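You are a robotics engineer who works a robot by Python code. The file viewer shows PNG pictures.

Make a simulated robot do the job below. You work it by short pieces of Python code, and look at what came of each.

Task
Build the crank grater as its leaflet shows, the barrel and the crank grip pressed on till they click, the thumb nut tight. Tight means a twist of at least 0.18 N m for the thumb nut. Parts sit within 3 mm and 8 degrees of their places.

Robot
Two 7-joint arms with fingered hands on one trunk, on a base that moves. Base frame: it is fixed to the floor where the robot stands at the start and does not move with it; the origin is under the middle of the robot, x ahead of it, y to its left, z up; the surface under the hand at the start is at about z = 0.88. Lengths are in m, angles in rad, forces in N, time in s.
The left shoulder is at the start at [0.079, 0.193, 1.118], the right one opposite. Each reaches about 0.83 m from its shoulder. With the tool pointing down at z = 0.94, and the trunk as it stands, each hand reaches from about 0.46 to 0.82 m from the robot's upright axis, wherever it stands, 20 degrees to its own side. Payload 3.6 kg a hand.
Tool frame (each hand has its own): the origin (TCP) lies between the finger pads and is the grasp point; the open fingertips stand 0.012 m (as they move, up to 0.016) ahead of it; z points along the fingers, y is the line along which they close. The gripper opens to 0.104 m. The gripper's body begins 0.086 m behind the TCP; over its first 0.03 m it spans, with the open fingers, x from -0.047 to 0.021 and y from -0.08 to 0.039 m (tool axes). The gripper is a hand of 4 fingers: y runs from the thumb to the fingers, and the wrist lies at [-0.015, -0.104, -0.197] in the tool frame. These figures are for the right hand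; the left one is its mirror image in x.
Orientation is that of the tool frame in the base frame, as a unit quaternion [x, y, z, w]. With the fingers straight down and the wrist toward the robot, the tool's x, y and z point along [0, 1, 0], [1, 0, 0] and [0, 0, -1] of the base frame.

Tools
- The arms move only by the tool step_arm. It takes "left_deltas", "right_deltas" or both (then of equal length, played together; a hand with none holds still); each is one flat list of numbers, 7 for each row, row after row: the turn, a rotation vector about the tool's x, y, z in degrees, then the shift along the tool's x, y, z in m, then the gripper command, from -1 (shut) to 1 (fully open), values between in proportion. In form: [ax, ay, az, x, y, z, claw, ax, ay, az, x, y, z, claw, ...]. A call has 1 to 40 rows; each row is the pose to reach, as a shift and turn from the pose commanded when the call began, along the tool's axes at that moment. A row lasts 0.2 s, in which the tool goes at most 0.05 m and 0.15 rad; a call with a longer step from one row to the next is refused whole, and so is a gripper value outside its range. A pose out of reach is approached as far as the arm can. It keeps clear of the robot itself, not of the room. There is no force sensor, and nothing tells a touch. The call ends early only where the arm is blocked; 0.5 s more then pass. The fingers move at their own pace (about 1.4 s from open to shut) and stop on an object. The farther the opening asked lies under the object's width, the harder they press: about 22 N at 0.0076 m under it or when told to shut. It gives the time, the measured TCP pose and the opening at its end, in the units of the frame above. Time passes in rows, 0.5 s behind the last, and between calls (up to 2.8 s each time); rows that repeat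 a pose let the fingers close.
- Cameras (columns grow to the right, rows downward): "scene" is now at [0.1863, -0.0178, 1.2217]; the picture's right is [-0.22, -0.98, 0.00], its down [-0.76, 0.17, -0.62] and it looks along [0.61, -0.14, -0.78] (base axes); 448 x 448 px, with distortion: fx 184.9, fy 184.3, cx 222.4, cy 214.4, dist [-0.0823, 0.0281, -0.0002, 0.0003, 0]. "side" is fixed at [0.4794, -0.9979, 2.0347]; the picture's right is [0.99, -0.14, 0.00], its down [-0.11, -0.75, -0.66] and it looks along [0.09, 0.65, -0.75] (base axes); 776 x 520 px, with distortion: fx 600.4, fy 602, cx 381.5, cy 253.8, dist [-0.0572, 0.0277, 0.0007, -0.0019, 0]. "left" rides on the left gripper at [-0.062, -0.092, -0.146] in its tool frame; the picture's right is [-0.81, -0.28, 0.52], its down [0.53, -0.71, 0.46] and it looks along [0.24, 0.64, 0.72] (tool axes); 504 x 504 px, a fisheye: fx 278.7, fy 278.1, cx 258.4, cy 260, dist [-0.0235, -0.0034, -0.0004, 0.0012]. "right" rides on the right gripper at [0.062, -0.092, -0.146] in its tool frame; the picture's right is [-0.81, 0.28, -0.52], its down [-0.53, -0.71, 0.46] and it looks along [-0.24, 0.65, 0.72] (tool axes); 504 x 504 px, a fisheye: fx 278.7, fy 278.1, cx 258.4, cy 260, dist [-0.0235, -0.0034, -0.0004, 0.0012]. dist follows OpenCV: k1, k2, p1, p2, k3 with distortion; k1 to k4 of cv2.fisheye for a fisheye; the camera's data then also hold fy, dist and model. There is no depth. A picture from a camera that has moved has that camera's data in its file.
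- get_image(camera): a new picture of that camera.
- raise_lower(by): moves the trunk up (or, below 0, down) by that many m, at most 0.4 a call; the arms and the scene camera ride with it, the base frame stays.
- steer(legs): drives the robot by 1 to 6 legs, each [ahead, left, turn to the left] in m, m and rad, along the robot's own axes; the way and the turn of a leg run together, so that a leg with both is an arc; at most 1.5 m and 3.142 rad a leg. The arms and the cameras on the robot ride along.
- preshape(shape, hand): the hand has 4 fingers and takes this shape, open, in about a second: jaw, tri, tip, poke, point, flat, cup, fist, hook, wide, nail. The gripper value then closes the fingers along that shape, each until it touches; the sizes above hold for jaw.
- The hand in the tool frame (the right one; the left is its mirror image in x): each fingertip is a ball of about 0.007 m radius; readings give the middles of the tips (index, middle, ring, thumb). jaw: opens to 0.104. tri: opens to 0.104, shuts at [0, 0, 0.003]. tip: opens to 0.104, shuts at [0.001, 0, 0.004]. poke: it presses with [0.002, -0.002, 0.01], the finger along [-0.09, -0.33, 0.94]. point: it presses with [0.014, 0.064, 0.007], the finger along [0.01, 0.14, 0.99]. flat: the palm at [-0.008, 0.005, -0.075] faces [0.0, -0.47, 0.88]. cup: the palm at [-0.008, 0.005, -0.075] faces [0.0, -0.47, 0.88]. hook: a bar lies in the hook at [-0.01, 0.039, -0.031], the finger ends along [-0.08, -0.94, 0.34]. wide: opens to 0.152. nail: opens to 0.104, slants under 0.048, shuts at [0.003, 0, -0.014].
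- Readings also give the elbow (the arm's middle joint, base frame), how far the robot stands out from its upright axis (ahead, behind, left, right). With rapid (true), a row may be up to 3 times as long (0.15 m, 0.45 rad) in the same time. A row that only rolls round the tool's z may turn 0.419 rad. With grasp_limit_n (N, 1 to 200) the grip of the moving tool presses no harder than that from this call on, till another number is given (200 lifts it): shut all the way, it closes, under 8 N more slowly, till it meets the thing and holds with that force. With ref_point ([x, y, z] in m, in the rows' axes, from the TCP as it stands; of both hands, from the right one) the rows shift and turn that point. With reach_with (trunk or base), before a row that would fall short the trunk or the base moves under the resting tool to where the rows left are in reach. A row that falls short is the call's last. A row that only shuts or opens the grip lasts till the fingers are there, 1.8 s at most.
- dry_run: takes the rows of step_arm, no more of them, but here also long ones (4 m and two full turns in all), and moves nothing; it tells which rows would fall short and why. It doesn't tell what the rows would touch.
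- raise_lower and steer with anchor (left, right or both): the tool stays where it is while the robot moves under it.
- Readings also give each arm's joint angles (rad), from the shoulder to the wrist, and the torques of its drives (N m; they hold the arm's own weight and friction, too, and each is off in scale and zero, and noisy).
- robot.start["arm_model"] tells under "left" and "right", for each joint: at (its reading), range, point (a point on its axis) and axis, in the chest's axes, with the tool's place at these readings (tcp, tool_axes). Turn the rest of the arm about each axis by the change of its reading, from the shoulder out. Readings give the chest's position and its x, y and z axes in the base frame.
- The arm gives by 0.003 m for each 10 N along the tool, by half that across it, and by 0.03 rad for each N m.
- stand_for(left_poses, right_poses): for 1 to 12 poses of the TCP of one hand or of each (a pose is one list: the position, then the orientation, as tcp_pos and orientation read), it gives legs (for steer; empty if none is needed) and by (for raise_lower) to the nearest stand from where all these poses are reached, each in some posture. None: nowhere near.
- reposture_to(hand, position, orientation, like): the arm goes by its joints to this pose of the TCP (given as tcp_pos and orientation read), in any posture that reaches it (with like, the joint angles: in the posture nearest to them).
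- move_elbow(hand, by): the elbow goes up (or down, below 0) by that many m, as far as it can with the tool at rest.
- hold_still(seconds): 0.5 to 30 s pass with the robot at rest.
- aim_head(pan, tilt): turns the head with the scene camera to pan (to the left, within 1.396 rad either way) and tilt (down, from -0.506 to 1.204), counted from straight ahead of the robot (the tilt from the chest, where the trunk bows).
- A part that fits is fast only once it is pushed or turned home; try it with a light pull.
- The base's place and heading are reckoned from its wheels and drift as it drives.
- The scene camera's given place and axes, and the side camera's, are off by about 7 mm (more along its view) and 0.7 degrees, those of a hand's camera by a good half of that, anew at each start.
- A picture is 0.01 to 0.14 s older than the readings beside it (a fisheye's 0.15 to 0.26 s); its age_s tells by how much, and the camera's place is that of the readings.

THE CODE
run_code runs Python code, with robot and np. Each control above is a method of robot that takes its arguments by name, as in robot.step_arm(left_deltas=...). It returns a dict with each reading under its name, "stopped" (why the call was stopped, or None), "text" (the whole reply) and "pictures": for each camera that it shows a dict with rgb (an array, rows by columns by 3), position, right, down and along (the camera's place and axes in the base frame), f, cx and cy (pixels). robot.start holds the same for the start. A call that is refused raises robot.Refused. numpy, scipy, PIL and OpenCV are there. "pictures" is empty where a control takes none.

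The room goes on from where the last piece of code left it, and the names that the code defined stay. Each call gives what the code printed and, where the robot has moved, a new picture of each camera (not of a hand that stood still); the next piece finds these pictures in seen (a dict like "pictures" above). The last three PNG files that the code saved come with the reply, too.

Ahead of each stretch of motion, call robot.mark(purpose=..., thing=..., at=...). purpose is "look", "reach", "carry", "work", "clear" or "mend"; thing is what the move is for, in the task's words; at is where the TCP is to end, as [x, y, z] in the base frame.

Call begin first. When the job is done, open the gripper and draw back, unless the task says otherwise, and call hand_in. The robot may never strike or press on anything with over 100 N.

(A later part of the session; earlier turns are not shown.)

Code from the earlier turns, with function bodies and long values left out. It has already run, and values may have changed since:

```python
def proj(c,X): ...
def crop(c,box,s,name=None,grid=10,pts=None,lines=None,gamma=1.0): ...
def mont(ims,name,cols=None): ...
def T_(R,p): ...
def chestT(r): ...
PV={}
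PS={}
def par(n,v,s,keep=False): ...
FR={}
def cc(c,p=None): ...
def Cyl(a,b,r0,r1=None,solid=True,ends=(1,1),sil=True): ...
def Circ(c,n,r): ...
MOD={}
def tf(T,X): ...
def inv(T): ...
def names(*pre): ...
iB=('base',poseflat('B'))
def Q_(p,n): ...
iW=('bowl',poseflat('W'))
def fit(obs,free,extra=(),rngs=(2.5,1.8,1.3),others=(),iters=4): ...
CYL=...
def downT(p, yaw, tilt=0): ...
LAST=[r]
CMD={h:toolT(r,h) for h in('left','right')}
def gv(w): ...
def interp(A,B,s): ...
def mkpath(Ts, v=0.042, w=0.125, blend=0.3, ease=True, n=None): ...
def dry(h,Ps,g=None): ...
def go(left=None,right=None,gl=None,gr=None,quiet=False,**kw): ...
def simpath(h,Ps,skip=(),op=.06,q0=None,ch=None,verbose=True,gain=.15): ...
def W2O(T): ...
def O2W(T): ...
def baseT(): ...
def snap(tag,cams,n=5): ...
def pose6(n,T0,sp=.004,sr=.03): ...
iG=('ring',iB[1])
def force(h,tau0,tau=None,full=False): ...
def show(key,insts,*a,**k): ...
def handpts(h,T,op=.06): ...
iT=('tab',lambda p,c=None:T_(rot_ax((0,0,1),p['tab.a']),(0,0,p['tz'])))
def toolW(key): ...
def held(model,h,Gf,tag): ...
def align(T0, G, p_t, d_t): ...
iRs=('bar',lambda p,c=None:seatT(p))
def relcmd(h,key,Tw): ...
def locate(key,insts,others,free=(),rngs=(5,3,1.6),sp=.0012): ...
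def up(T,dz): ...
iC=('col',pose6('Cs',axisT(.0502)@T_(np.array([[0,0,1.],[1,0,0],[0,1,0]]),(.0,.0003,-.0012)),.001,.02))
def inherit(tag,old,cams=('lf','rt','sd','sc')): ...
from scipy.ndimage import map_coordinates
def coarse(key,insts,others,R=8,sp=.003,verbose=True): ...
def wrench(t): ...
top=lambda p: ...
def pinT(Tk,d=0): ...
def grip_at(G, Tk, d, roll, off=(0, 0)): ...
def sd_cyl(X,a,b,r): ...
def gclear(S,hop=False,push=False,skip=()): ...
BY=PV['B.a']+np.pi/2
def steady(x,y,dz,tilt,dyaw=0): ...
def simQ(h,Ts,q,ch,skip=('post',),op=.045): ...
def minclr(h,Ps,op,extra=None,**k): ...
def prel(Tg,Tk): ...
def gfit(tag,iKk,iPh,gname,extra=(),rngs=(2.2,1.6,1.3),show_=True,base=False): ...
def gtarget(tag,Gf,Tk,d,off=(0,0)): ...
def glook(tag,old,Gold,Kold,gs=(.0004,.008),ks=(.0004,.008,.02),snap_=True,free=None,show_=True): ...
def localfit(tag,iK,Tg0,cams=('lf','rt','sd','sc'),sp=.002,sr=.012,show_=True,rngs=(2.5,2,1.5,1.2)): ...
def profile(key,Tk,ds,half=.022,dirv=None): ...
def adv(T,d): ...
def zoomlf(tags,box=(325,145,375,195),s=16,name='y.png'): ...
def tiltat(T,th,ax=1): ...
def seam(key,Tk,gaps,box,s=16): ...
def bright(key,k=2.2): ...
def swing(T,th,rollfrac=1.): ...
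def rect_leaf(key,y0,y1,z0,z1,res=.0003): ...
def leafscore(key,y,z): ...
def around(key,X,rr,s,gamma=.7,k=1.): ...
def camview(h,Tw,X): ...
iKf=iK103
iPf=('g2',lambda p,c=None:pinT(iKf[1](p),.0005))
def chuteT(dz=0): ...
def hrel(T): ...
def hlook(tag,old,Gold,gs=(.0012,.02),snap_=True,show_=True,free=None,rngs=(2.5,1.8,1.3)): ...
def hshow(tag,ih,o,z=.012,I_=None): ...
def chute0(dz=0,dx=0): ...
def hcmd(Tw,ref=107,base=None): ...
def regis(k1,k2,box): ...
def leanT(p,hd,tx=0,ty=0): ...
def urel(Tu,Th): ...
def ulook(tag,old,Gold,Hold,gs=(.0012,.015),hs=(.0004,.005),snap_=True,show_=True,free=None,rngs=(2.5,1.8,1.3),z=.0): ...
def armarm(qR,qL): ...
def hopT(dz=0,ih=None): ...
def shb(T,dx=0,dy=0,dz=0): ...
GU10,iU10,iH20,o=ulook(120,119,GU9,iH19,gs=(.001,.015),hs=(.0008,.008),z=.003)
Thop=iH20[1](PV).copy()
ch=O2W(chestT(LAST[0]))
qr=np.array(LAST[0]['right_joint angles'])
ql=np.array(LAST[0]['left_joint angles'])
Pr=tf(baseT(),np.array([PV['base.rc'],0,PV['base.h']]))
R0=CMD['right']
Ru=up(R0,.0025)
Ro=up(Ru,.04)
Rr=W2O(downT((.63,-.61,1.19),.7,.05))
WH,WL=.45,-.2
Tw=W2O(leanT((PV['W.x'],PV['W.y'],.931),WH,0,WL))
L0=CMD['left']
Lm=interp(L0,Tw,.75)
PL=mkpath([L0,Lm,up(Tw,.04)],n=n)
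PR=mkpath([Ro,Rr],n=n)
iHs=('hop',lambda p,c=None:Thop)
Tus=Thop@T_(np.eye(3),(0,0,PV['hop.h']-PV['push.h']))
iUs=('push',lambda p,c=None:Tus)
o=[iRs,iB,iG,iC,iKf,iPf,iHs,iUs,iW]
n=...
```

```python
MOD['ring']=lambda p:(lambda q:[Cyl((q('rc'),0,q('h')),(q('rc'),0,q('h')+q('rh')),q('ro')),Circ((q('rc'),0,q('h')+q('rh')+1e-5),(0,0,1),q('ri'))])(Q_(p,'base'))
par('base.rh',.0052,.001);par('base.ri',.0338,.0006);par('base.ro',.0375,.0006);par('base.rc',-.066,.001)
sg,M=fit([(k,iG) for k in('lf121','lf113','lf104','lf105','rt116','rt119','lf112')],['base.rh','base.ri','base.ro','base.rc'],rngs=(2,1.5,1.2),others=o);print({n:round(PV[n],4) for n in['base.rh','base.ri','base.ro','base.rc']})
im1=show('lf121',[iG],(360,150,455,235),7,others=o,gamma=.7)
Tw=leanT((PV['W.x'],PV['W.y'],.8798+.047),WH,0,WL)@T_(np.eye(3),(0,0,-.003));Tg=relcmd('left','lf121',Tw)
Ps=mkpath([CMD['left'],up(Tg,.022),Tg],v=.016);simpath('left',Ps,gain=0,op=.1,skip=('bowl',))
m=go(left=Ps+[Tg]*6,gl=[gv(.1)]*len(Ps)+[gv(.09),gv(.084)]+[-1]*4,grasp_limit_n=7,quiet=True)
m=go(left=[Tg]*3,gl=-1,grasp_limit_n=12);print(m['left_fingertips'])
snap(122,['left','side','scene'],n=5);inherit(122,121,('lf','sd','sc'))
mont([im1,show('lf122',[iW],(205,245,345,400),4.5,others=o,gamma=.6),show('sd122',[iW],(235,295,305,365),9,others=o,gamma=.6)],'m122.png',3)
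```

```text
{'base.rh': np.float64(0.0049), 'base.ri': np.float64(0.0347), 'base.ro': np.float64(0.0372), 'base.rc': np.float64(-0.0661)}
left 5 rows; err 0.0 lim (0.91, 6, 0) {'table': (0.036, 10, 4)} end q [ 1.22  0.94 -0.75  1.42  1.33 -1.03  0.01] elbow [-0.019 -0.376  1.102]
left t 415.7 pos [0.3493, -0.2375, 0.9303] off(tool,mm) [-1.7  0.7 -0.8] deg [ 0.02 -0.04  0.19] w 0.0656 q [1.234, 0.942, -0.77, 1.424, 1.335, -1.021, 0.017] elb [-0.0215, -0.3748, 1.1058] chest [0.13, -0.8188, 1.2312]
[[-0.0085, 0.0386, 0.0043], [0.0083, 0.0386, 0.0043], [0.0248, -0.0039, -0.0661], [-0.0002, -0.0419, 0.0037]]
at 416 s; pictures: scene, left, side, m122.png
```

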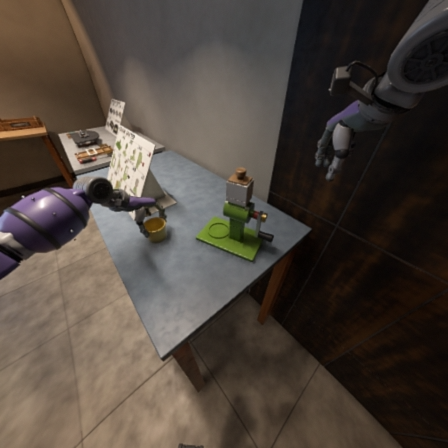

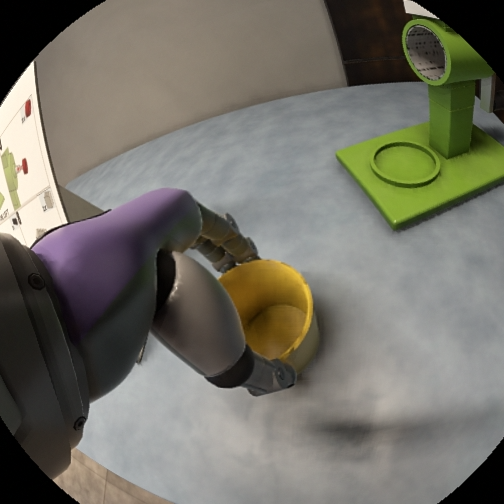

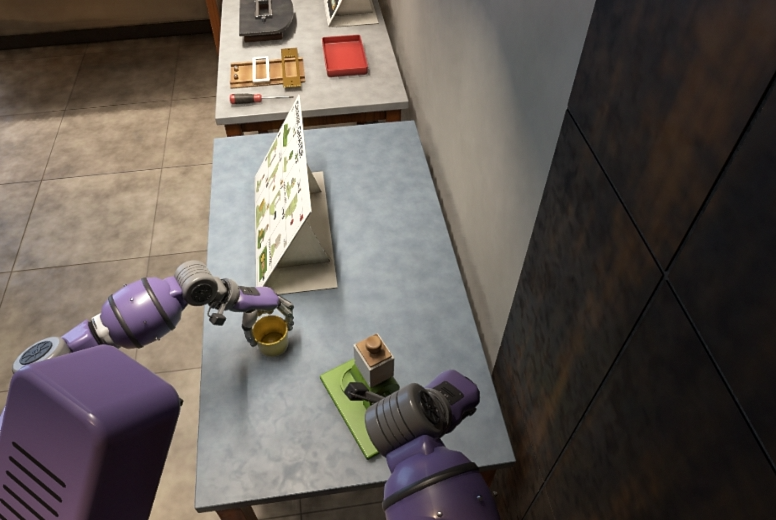

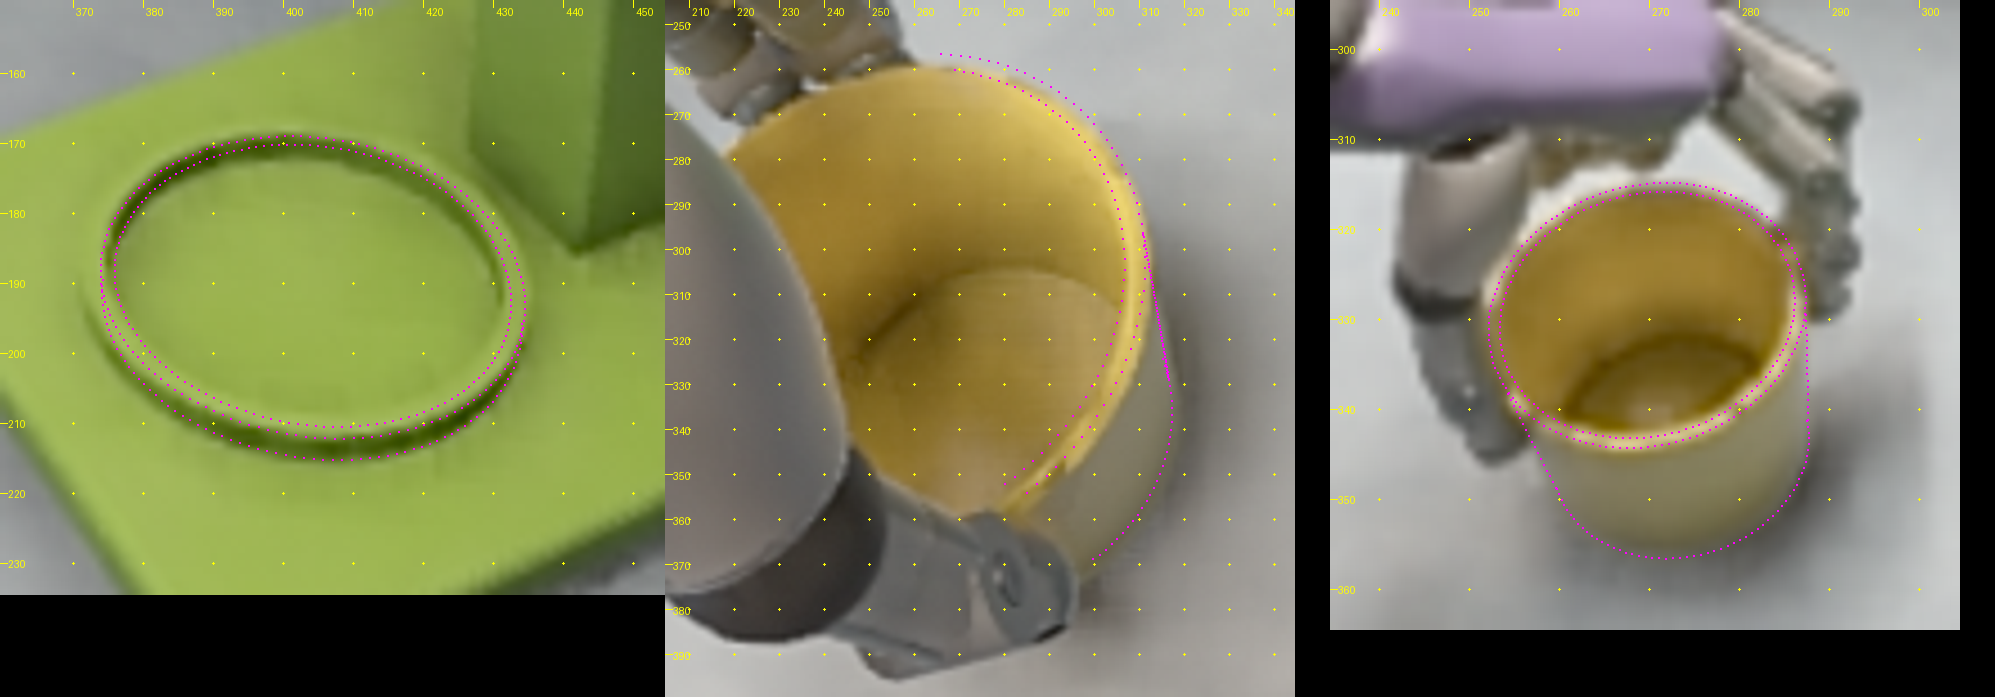

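```python
from scipy.optimize import minimize
from scipy.ndimage import gaussian_filter
print([n for n in('unproj','ray','rays','backproj') if n in globals()])
def ringdata(key):
    C=cc(key);B_=baseT();eye=tf(inv(B_),C['position']);xs=np.arange(-.125,-.018,.0004);ys=np.arange(-.056,.056,.0004);X,Y=np.meshgrid(xs,ys)
    uv=proj(C,tf(B_,np.c_[X.ravel(),Y.ravel(),np.full(X.size,PV['base.h'])]));g=FR[key]['rgb'][...,1].astype(float)
    im=map_coordinates(g,[uv[:,1],uv[:,0]],order=1).reshape(X.shape);return eye,X,Y,np.log(im+3)
def ringmask(eye,X,Y,rc,yc,ri,ro,rh):
    s=rh/(eye[2]-PV['base.h']);Xt=X+(eye[0]-X)*s;Yt=Y+(eye[1]-Y)*s;rb=np.hypot(X-rc,Y-yc);rt=np.hypot(Xt-rc,Yt-yc);sg=lambda d:1/(1+np.exp(-d/.00045))
    return sg(ri-rt)*sg(rb-ri)+sg(rt-ro)*sg(ro-rb)
res=[]
for key in('lf121','lf122','lf113','lf104','lf105','rt119','rt116'):
    if key=='lf122': coarse(key,[iB],o,verbose=False);locate(key,[iRs,iB,iT],o,rngs=(2,1.5),sp=.003)
    eye,X,Y,im=ringdata(key);r_=np.hypot(X+.066,Y);sel=(r_>.026)&(r_<.0455);dk=gaussian_filter(im,14)-im;dk=np.where(sel,dk-dk[sel].mean(),0)
    f=lambda v:-(lambda M_:(M_*dk).sum()/np.sqrt((M_[sel]**2).sum()-M_[sel].sum()**2/sel.sum()+1e-9))(ringmask(eye,X,Y,*(v*1e-3)))/np.linalg.norm(dk)+((v[3]-v[2]-4)/12)**2
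    r=minimize(f,[-66.5,0,35,39,5],method='Nelder-Mead',options=dict(xatol=.03,fatol=1e-5,initial_simplex=np.array([-66.5,0,35,39,5])+np.vstack([np.zeros(5),np.eye(5)])));print(key,r.x.round(2),round(-r.fun,3));res.append(r.x)
print(np.median(res,0))
```

```text
['rays']
lf121 [-66.15   2.53  34.81  39.45   4.64] 0.869
lf122 [-65.56   3.43  34.79  39.42   4.78] 0.861
lf113 [-67.61   1.6   34.62  39.52   4.72] 0.868
lf104 [-68.85   3.02  34.86  39.6    4.15] 0.894
lf105 [-69.24   3.29  35.07  39.61   4.28] 0.903
rt119 [-66.47   0.56  33.57  41.29   2.56] 0.461
rt116 [-66.52   0.09  33.6   41.6    1.82] 0.368
[-66.5178   2.5301  34.7923  39.6014   4.2837]
at 416 s; pictures: none, as the robot has not moved
```

```python
DAT=[]
for key in('lf121','lf122','lf113','lf104','lf105','lf112','lf106','lf93'):
    eye,X,Y,im=ringdata(key);r_=np.hypot(X+.0675,Y-.002);sel=(r_>.026)&(r_<.046)
    if key in('lf112','lf106','lf93'): continue
    dk=gaussian_filter(im,14)-im;dk=np.where(sel,dk-dk[sel].mean(),0);DAT.append((key,eye,X[sel],Y[sel],dk[sel]))
def ringmask2(eye,X,Y,rc,ri,ro,rh,h0):
    def at(z): s=(z-PV['base.h'])/(eye[2]-PV['base.h']);return np.hypot(X+(eye[0]-X)*s-rc,Y+(eye[1]-Y)*s)
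    rb,rt=at(h0),at(h0+rh);sg=lambda d:1/(1+np.exp(-d/.00045));return sg(ri-rt)*sg(rb-ri)+sg(rt-ro)*sg(ro-rb)
def cors(v): return [np.corrcoef(ringmask2(e,X,Y,*(v*1e-3)),dk)[0,1] for k,e,X,Y,dk in DAT]
x0=np.array([-68,34.8,39.5,4.5,16]);r=minimize(lambda v:-np.mean(cors(v)),x0,method='Nelder-Mead',options=dict(xatol=.02,fatol=1e-5,initial_simplex=x0+np.vstack([np.zeros(5),np.eye(5)*.7])));print(r.x.round(2),np.round(cors(r.x),2))
for n,v in zip(('ring.rc','ring.ri','ring.ro','ring.rh','ring.h0'),r.x*1e-3): par(n,v,.0004)
MOD['ring']=lambda p:(lambda q:[Cyl((q('rc'),0,q('h0')),(q('rc'),0,q('h0')+q('rh')),q('ro')),Circ((q('rc'),0,q('h0')+q('rh')+1e-5),(0,0,1),q('ri'))])(Q_(p,'ring'))
ims=[]
for k in('lf121','lf104','rt119','sd92'):
    u=proj(cc(k),tf(baseT(),np.array([[PV['ring.rc'],0,.018]])))[0];rr=40 if k!='sd92' else 25;ims.append(show(k,[iG],(u[0]-rr,u[1]-rr,u[0]+rr,u[1]+rr),int(320/rr),others=[iB,iRs,iG],gamma=.7))
mont(ims,'m122.png',2)
```

```text
[-67.8   33.83  39.55   4.51  17.06] [0.87 0.81 0.87 0.89 0.85]
at 416 s; pictures: m122.png
```

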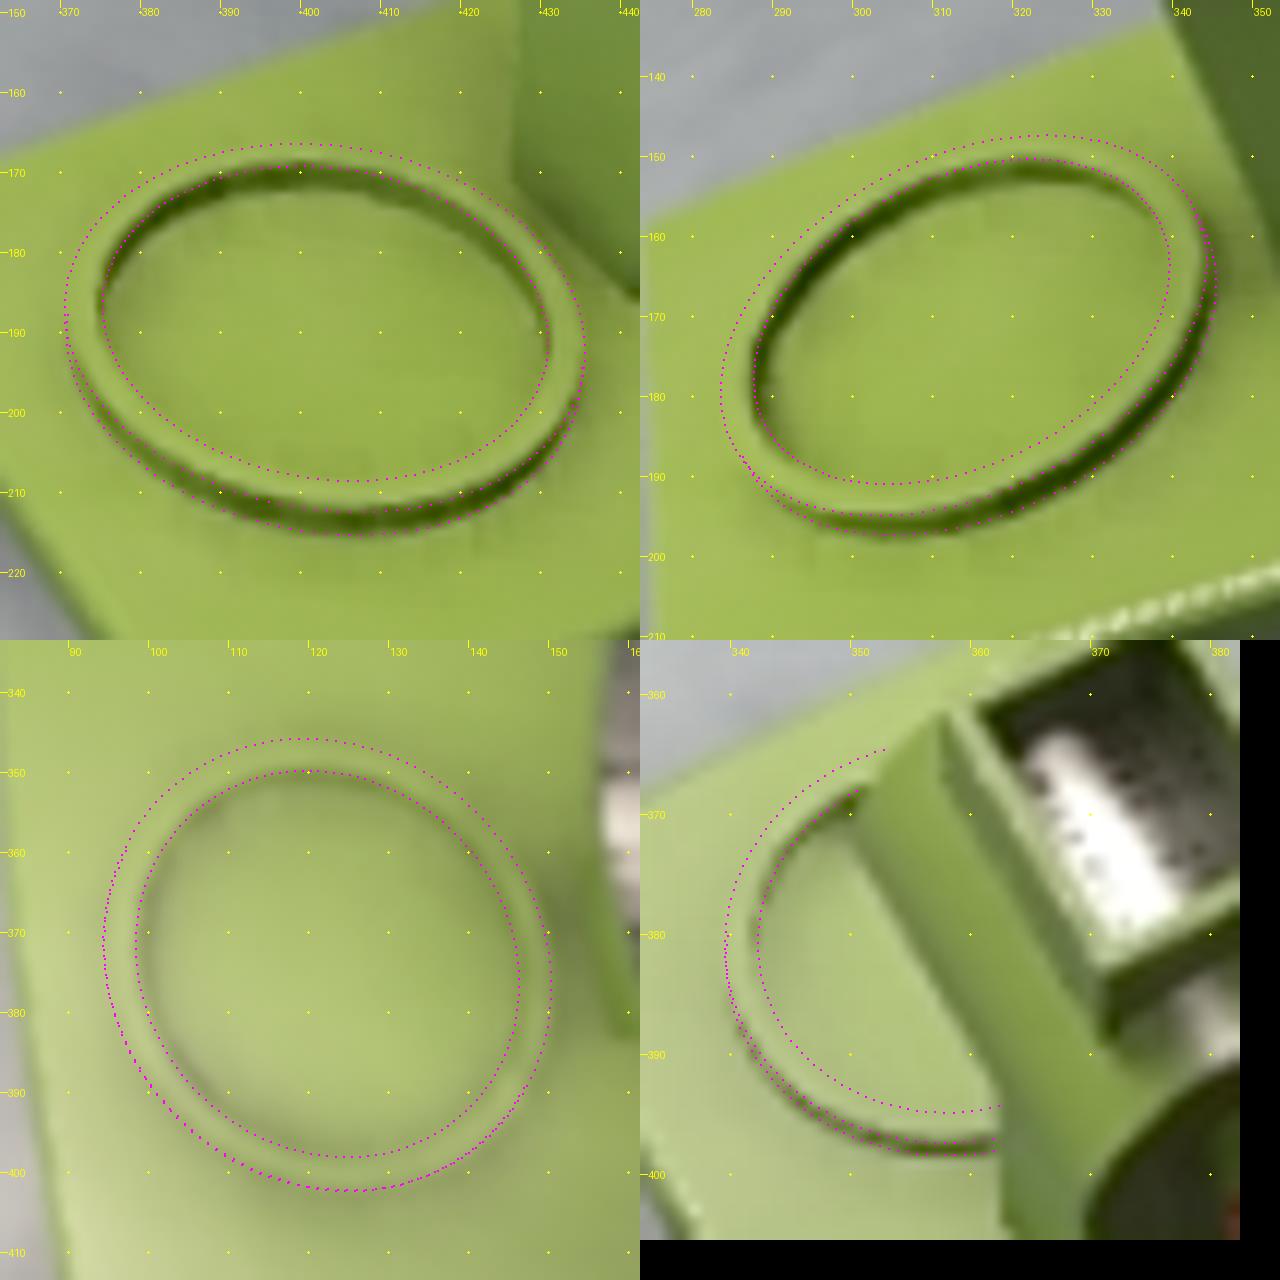

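View /workdir/runs/start0/m122.png

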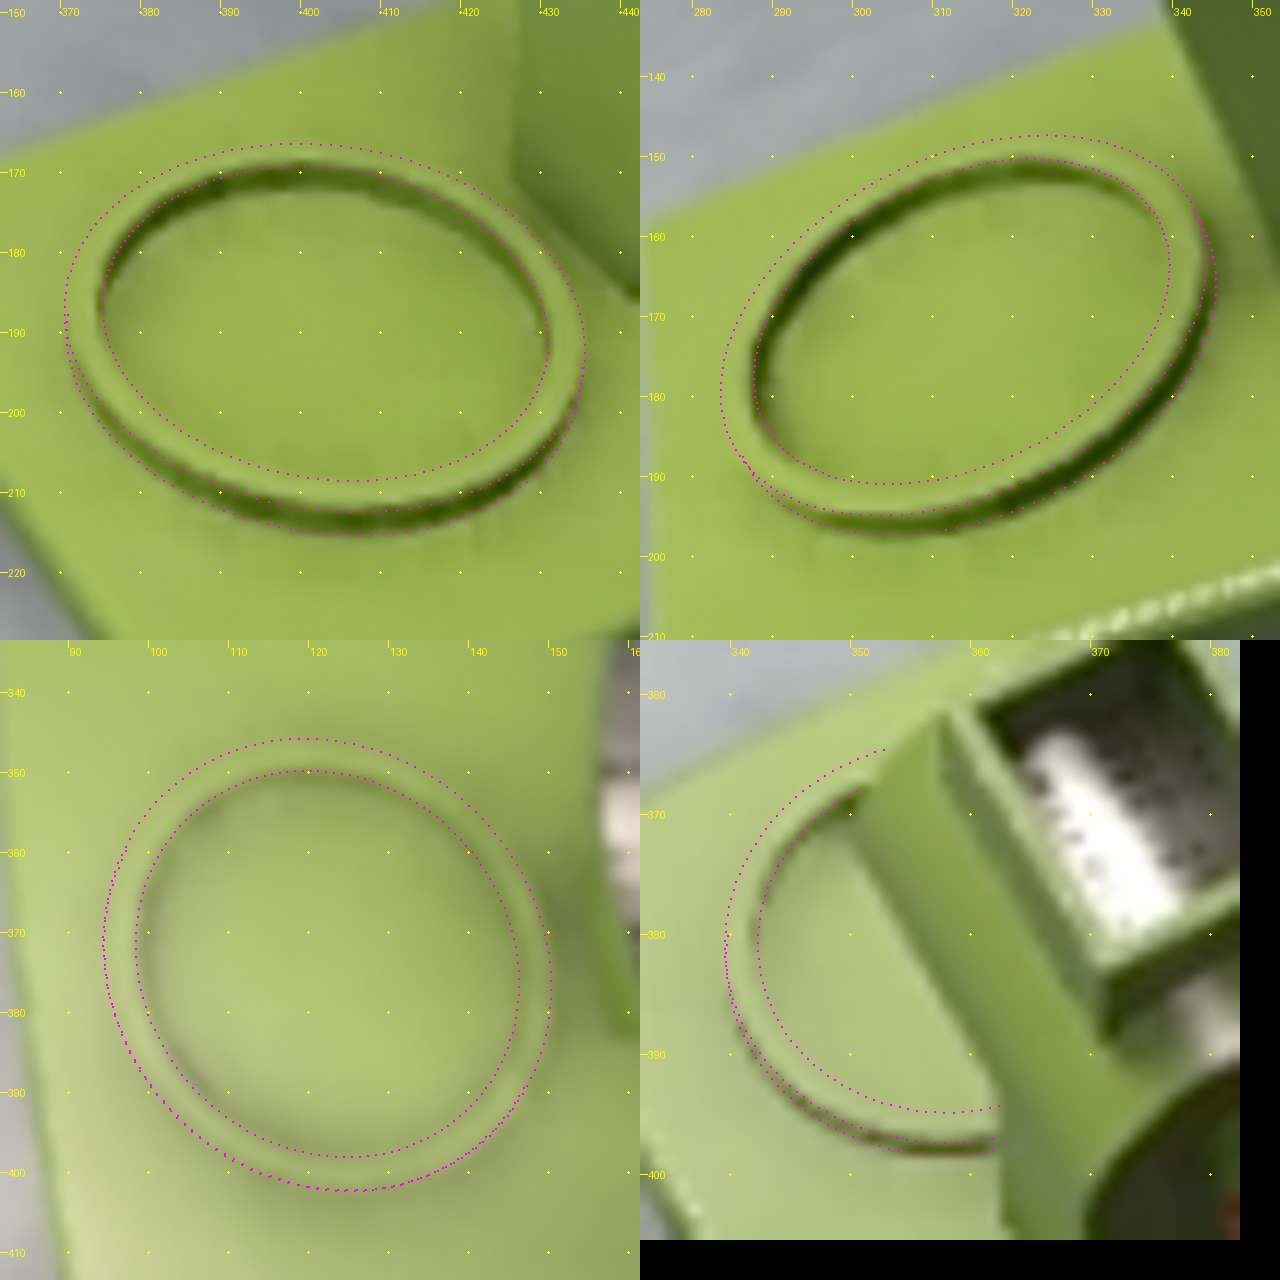

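```python
PV['ring.rc']=-.0676;PV['ring.h0']=.0168
WMASK=[[(205,225),(255,225),(262,257),(240,265),(220,281),(244,342),(262,355),(282,355),(296,368),(298,398),(205,398)]]
FR['lf122']['mask']=FR['lf122']['mask'][:1]+WMASK
GW2=pose6('GW122',inv(toolW('lf122'))@iW[1](PV,None),.002,(.02,.02,.001));iWh=held('bowl','left',GW2,122)
fit([('lf122',iWh),('sd122',iWh),('sc122',iWh)],names('GW122'),rngs=(3.5,2.5,1.8,1.3),others=[iWh]);print(GW2(PV).round(4),iWh[1](PV).round(4))
def ringT(dz=0): return baseT()@T_(np.eye(3),(PV['ring.rc'],0,PV['ring.h0']+dz))
Tw=align(leanT((0,0,0),BY,0,WL),GW2(PV),ringT(.0045+.008)[:3,3],np.array([0,0,1.]));Tc=W2O(Tw);L0=CMD['left']
Lb=interp(L0,Tc,.25);Lb[2,3]=Tc[2,3]+.008;Lc=interp(L0,Tc,.75);Lc[2,3]=Tc[2,3]+.004
Ps=[up(L0,.005)]+mkpath([up(L0,.005),up(L0,.03),Lb,Lc,Tc],v=.032)
simpath('left',Ps,gain=0,op=.068,skip=('bowl','post','hop'))
an=np.linspace(0,2*np.pi,16,endpoint=False);ex=[(*tf(GW2(PV),np.array([r_*np.cos(a),r_*np.sin(a),z])),.002) for a in an for r_,z in((.03,.002),(.036,.058))]
print(minclr('left',Ps,.068,ex,hop=True,push=True),minclr('left',Ps,.068,ex,hop=True,push=True,skip=('plate',)))
if dry('left',Ps):
    robot.mark(purpose='carry',thing='bowl',at=[float(v) for v in up(Tw,-.0125)[:3,3].round(3)])
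    m=go(left=Ps);snap(123,['left','right','scene','side'],n=7)
```

```text
[[-0.4257  0.8856 -0.1856  0.0093]
 [ 0.9007  0.4343  0.0064 -0.0027]
 [ 0.0862 -0.1644 -0.9826  0.0479]
 [ 0.      0.      0.      1.    ]] [[ 1.     -0.      0.0025  0.3516]
 [-0.      0.9999  0.0105 -0.2467]
 [-0.0025 -0.0105  0.9999  0.8814]
 [ 0.      0.      0.      1.    ]]
left 11 rows; err 0.0 lim (0.88, 6, 10) {'table': (0.041, 10, 0)} end q [ 1.45  0.5  -0.94  1.38  1.   -1.13  0.37] elbow [ 0.124 -0.396  1.097]
[(0.009, 'post', 41, 10), (0.014, 'barrel', 41, 9), (0.017, 'plate', 22, 8)] [(0.009, 'post', 41, 10), (0.014, 'barrel', 41, 9), (0.025, 'barrel', 43, 8)]
dry: every row is in reach
left t 418.3 pos [0.5226, -0.3718, 0.9571] off(tool,mm) [-1.6 -1.2  1.1] deg [-0.1   0.07 -0.25] w 0.0655 q [1.433, 0.497, -0.932, 1.393, 0.984, -1.131, 0.379] elb [0.121, -0.3999, 1.0948] chest [0.1294, -0.8182, 1.2324]
at 418 s; pictures: scene, left, side
```

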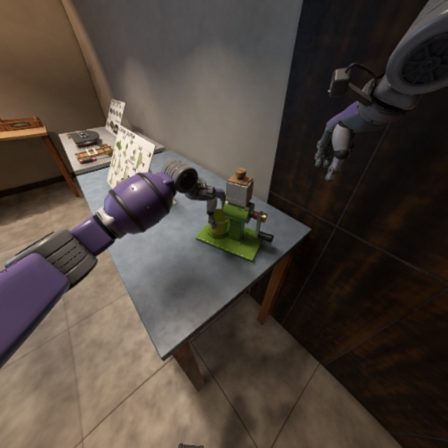

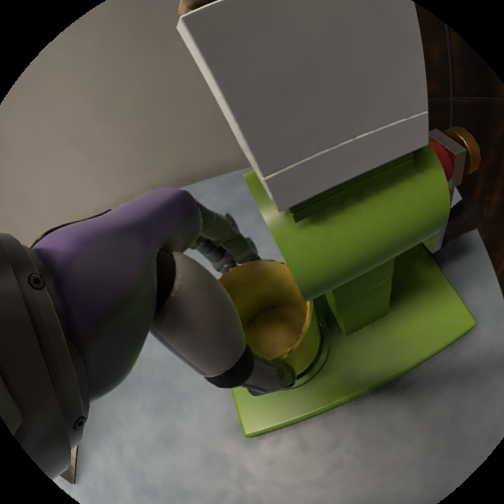

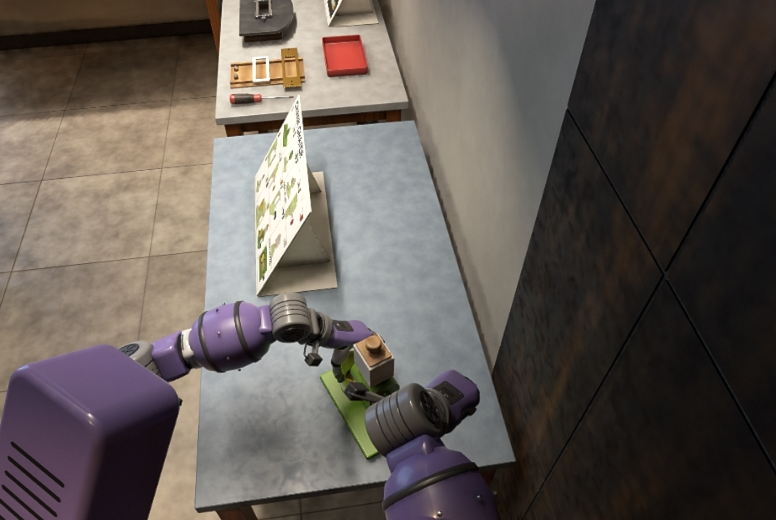

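```python
def wrel(T): D=inv(ringT())@T;return 'off',(D[:3,3]*1e3).round(2),'tilt',np.degrees(D[:2,2]).round(2)
def wlook(tag,old,Gold,gs=(.0012,.02),snap_=True,free=None):
    if snap_: snap(tag,['left','right','scene','side'],n=7)
    inherit(tag,old,('rt','sd','sc'))
    if free is None: Gf=pose6(f'GW{tag}',Gold(PV),gs[0],(gs[1],gs[1],.001));iw=held('bowl','left',Gf,tag);FR[f'lf{tag}']['mask']=FR[f'lf{tag}']['mask'][:1]+WMASK
    else: Gf=pose6(f'GW{tag}',free,gs[0],(gs[1],gs[1],.001));iw=('bowl',Gf)
    o=[iRs,iB,iG,iC,iKf,iPf,iHs,iUs,iw];k=f'lf{tag}'
    coarse(k,[iB,iRs],o,verbose=False);locate(k,[iRs,iB,iG,iT,iHs],o,rngs=(3,2.2,1.5),sp=.003);locate(f'rt{tag}',[iB,iT,iRs,iHs,iUs],o,rngs=(2.5,2,1.5),sp=.003)
    fit([(c+str(tag),iw) for c in('lf','rt','sc')],names(f'GW{tag}'),rngs=(3,2.2,1.5),others=o);print(wrel(iw[1](PV)))
    if free is None: print(' G',Gf(PV)[:3,3].round(4),np.degrees(Gf(PV)[:2,2]).round(2))
    ims=[];X=ringT(.03)[None,:3,3]
    for k,rr,s in((f'lf{tag}',80,4.3),(f'rt{tag}',42,8),(f'sc{tag}',23,15)):
        u=proj(cc(k),X)[0];bx=(u[0]-rr,u[1]-rr,u[0]+rr,u[1]+rr);ims.append((show(k,[iw,iG,iB],bx,s,others=o,gamma=.5),crop(FR[k],bx,s,gamma=.5)))
    mont([i[0] for i in ims]+[i[1] for i in ims],f'm{tag}.png',3);return Gf,iw,o
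GW3,iW3,o=wlook(123,121,GW2,snap_=False)
```

```text
('off', array([-1.81, -3.24, 12.89]), 'tilt', array([-0.42,  0.06]))
 G [ 0.0088 -0.0029  0.0482] [-10.12   0.69]
at 418 s; pictures: none, as the robot has not moved
```

View /workdir/runs/start0/m123.png

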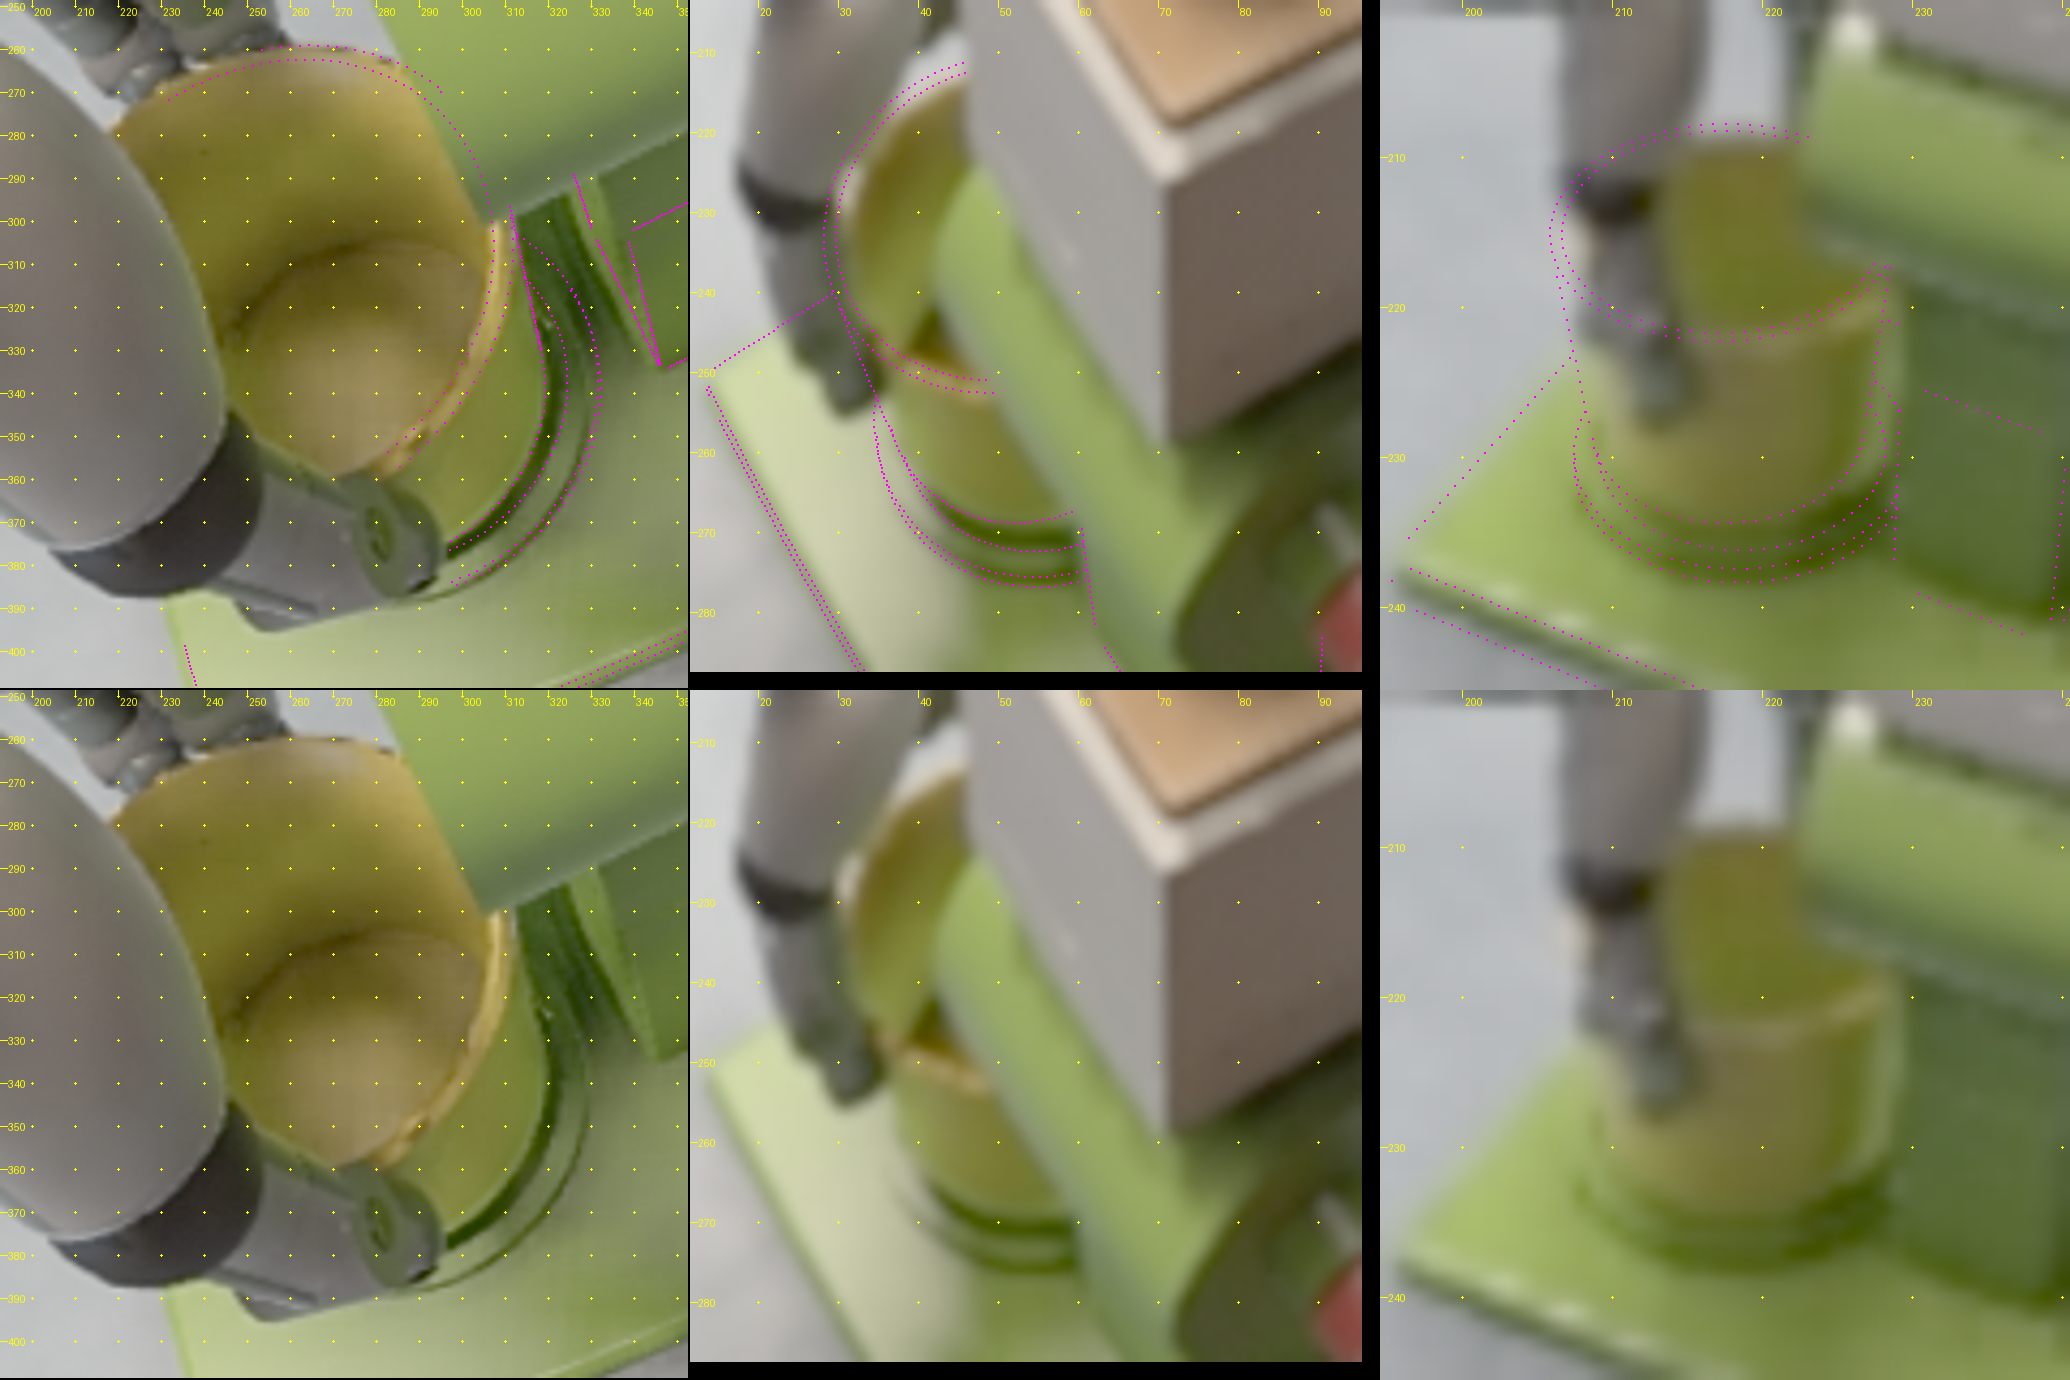

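```python
print([round(PV[n],4) for n in names('lf123')],[round(PV[n],4) for n in names('lf122')])
for n in names('lf123'): PV[n]=0.
print(((inv(baseT())@toolW('lf123'))[:3,3]*1e3).round(1))
coarse('lf123',[iB,iG],o,R=6);locate('lf123',[iB,iG,iT],o,rngs=(2.2,1.5),sp=.003);print([round(PV[n],4) for n in names('lf123')],((inv(baseT())@toolW('lf123'))[:3,3]*1e3).round(1))
GW3=pose6('GW123',GW2(PV),.001,(.015,.015,.001));iW3=held('bowl','left',GW3,123);o[-1]=iW3
fit([(c+'123',iW3) for c in('lf','rt','sc')],names('GW123'),rngs=(3,2.2,1.5),others=o);print(wrel(iW3[1](PV)),GW3(PV)[:3,3].round(4),np.degrees(GW3(PV)[:2,2]).round(2))
mont([show('lf123',[iW3,iG,iB,iRs,iHs],(170,0,504,450),2.6,others=o,gamma=.5),show('rt123',[iW3,iG,iB],(5,200,95,290),10,others=o,gamma=.5)],'m123.png',2)
```

```text
[np.float64(0.001), np.float64(-0.003), np.float64(-0.0017), np.float64(0.003), np.float64(-0.0012), np.float64(-0.0009)] [np.float64(0.0003), np.float64(0.0006), np.float64(-0.0037), np.float64(-0.0016), np.float64(0.0018), np.float64(0.002)]
[-65.6   0.8  78.5]
lf123 coarse [ 0.066  2.25  -0.75 ]
[np.float64(0.0), np.float64(-0.0018), np.float64(0.001), np.float64(0.0013), np.float64(0.0009), np.float64(0.0018)] [-67.8   1.5  77. ]
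('off', array([ 0.05, -1.04, 11.31]), 'tilt', array([-0.42,  0.14])) [ 0.0088 -0.003   0.0481] [-10.14   0.64]
at 418 s; pictures: m123.png
```

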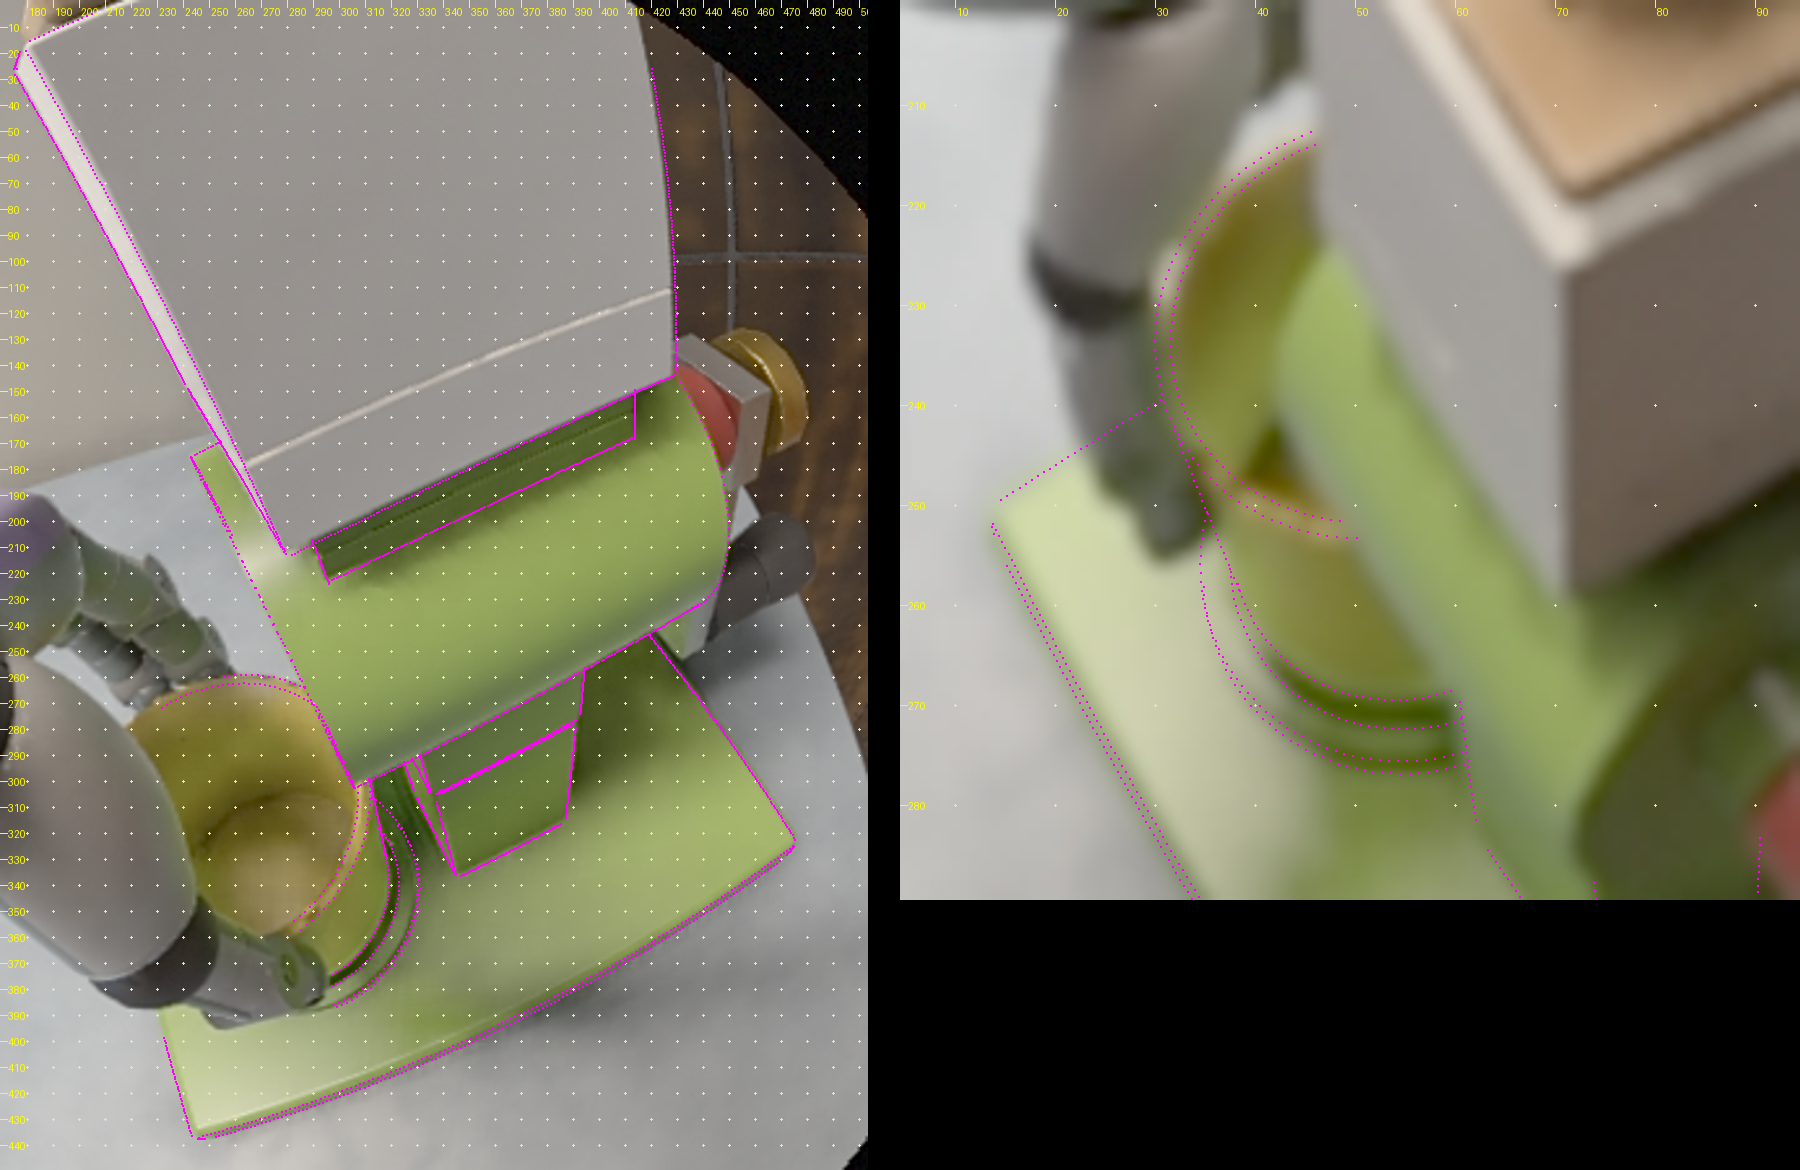

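View /workdir/runs/start0/m123.png

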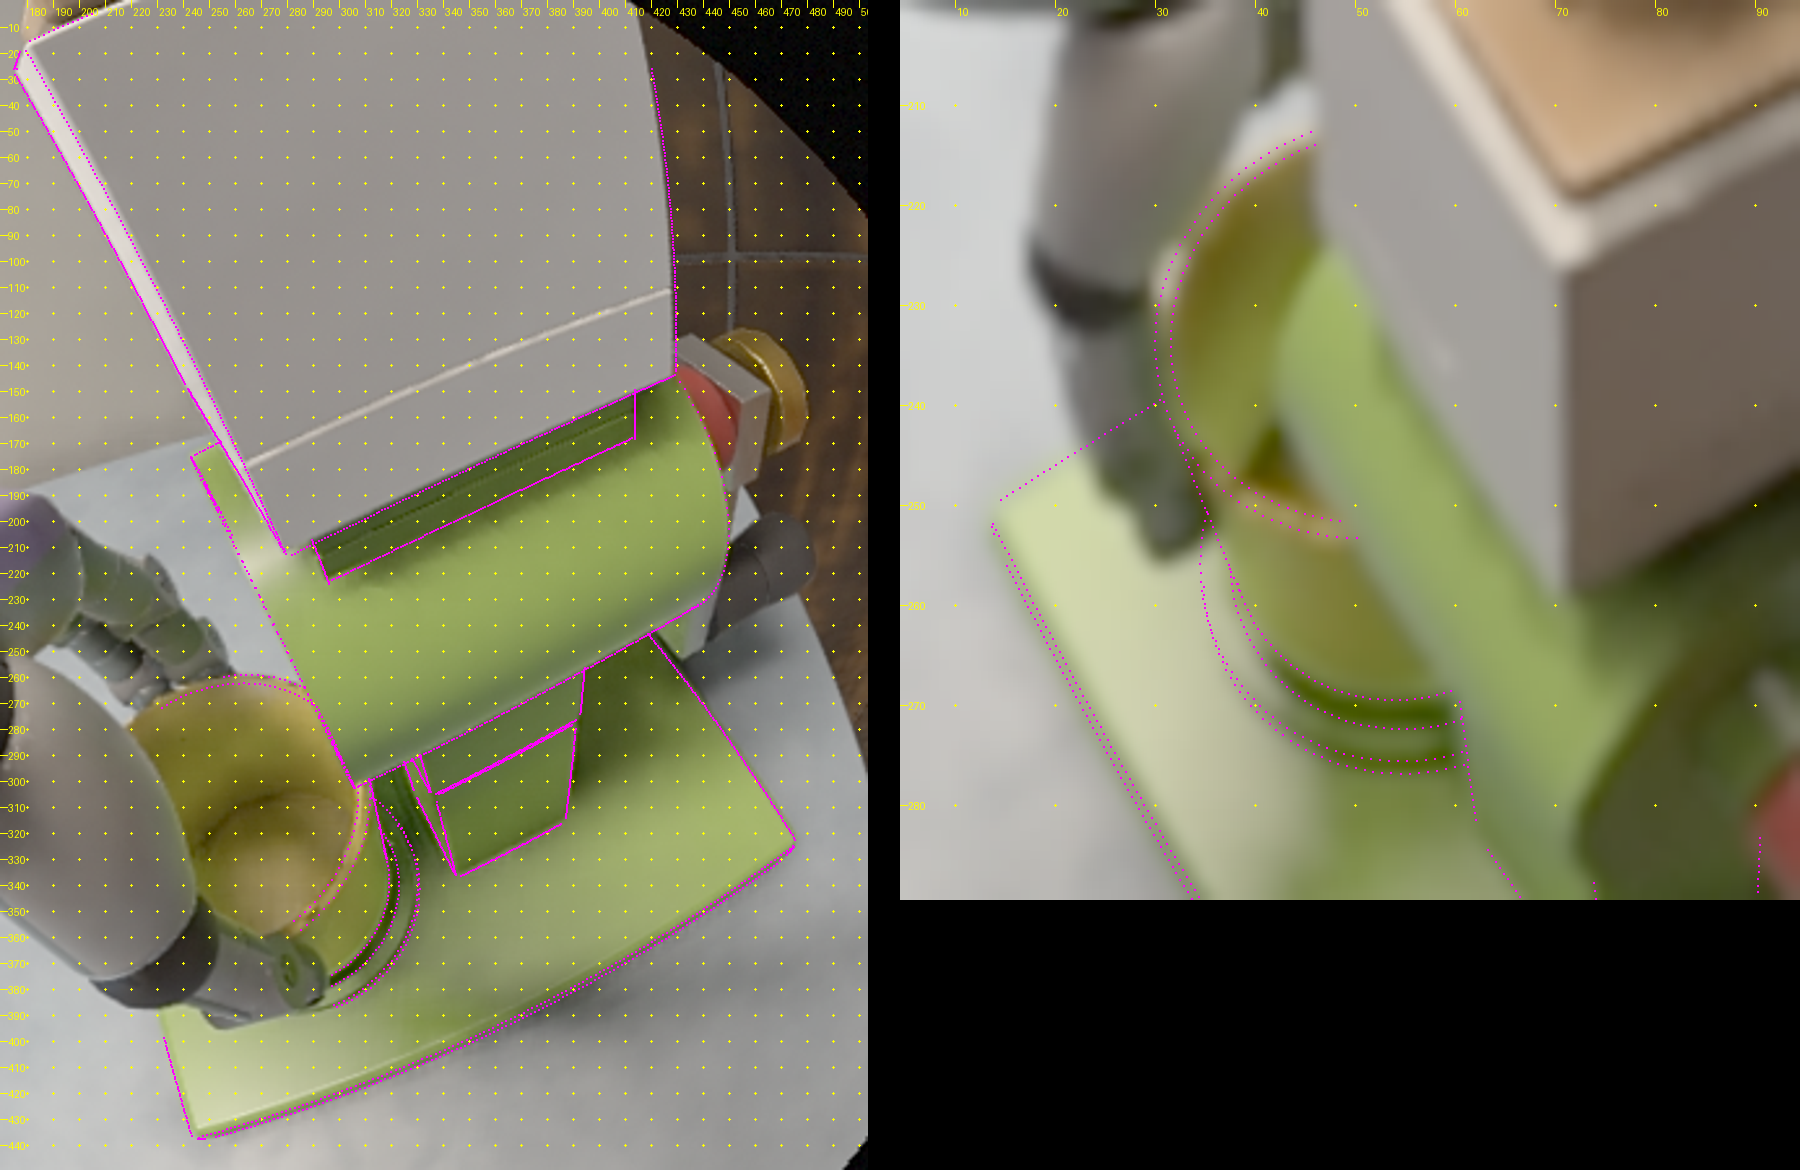

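```python
tauW0=np.array(LAST[0]['left_joint torques']);W0=CMD['left']
m=go(left=[shb(W0,0,dy,-dz) for dy,dz in((.0006,.002),(.001,.0055),(.001,.009),(.001,.0115),(.001,.013))]);print(force('left',tauW0))
snap(124,['left','right','scene','side'],n=7);inherit(124,123)
def wlook2(tag,Gold=None,free=None):
    if free is None: Gf=pose6(f'GW{tag}',Gold(PV),.001,(.015,.015,.001));iw=held('bowl','left',Gf,tag);FR[f'lf{tag}']['mask']=FR[f'lf{tag}']['mask'][:1]+WMASK
    else: Gf=pose6(f'GW{tag}',free,.0015,(.015,.015,.001));iw=('bowl',Gf)
    o=[iRs,iB,iG,iC,iKf,iPf,iHs,iUs,iw];k=f'lf{tag}'
    coarse(k,[iB,iG],o,R=4);locate(k,[iB,iG,iT],o,rngs=(2.2,1.5),sp=.003);locate(f'rt{tag}',[iB,iT,iRs,iHs,iUs],o,rngs=(2.5,2,1.5),sp=.003)
    fit([(c+str(tag),iw) for c in('lf','rt','sc')],names(f'GW{tag}'),rngs=(3,2.2,1.5),others=o);print(wrel(iw[1](PV)))
    ims=[];X=ringT(.03)[None,:3,3]
    for k,rr,s in((f'lf{tag}',80,4.3),(f'rt{tag}',42,8),(f'sc{tag}',23,15)):
        u=proj(cc(k),X)[0];bx=(u[0]-rr,u[1]-rr,u[0]+rr,u[1]+rr);ims.append((show(k,[iw,iG,iB],bx,s,others=o,gamma=.5),crop(FR[k],bx,s,gamma=.5)))
    mont([i[0] for i in ims]+[i[1] for i in ims],f'm{tag}.png',3);return Gf,iw,o
GW4,iW4,o=wlook2(124,GW3)
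```

```text
left t 419.5 pos [0.5233, -0.3721, 0.9493] off(tool,mm) [-3.1 -1.6 -4. ] deg [-0.65 -0.1  -0.27] w 0.0648 q [1.417, 0.49, -0.932, 1.375, 0.976, -1.105, 0.367] elb [0.1245, -0.3986, 1.0888] chest [0.1259, -0.8183, 1.2333]
[ 2.15  1.07 -9.05 -0.15 -0.34 -0.14]
lf124 coarse [ 0.071 -1.     2.   ]
('off', array([2.22, 2.91, 2.24]), 'tilt', array([-1.08, -0.75]))
at 420 s; pictures: scene, left, side
```

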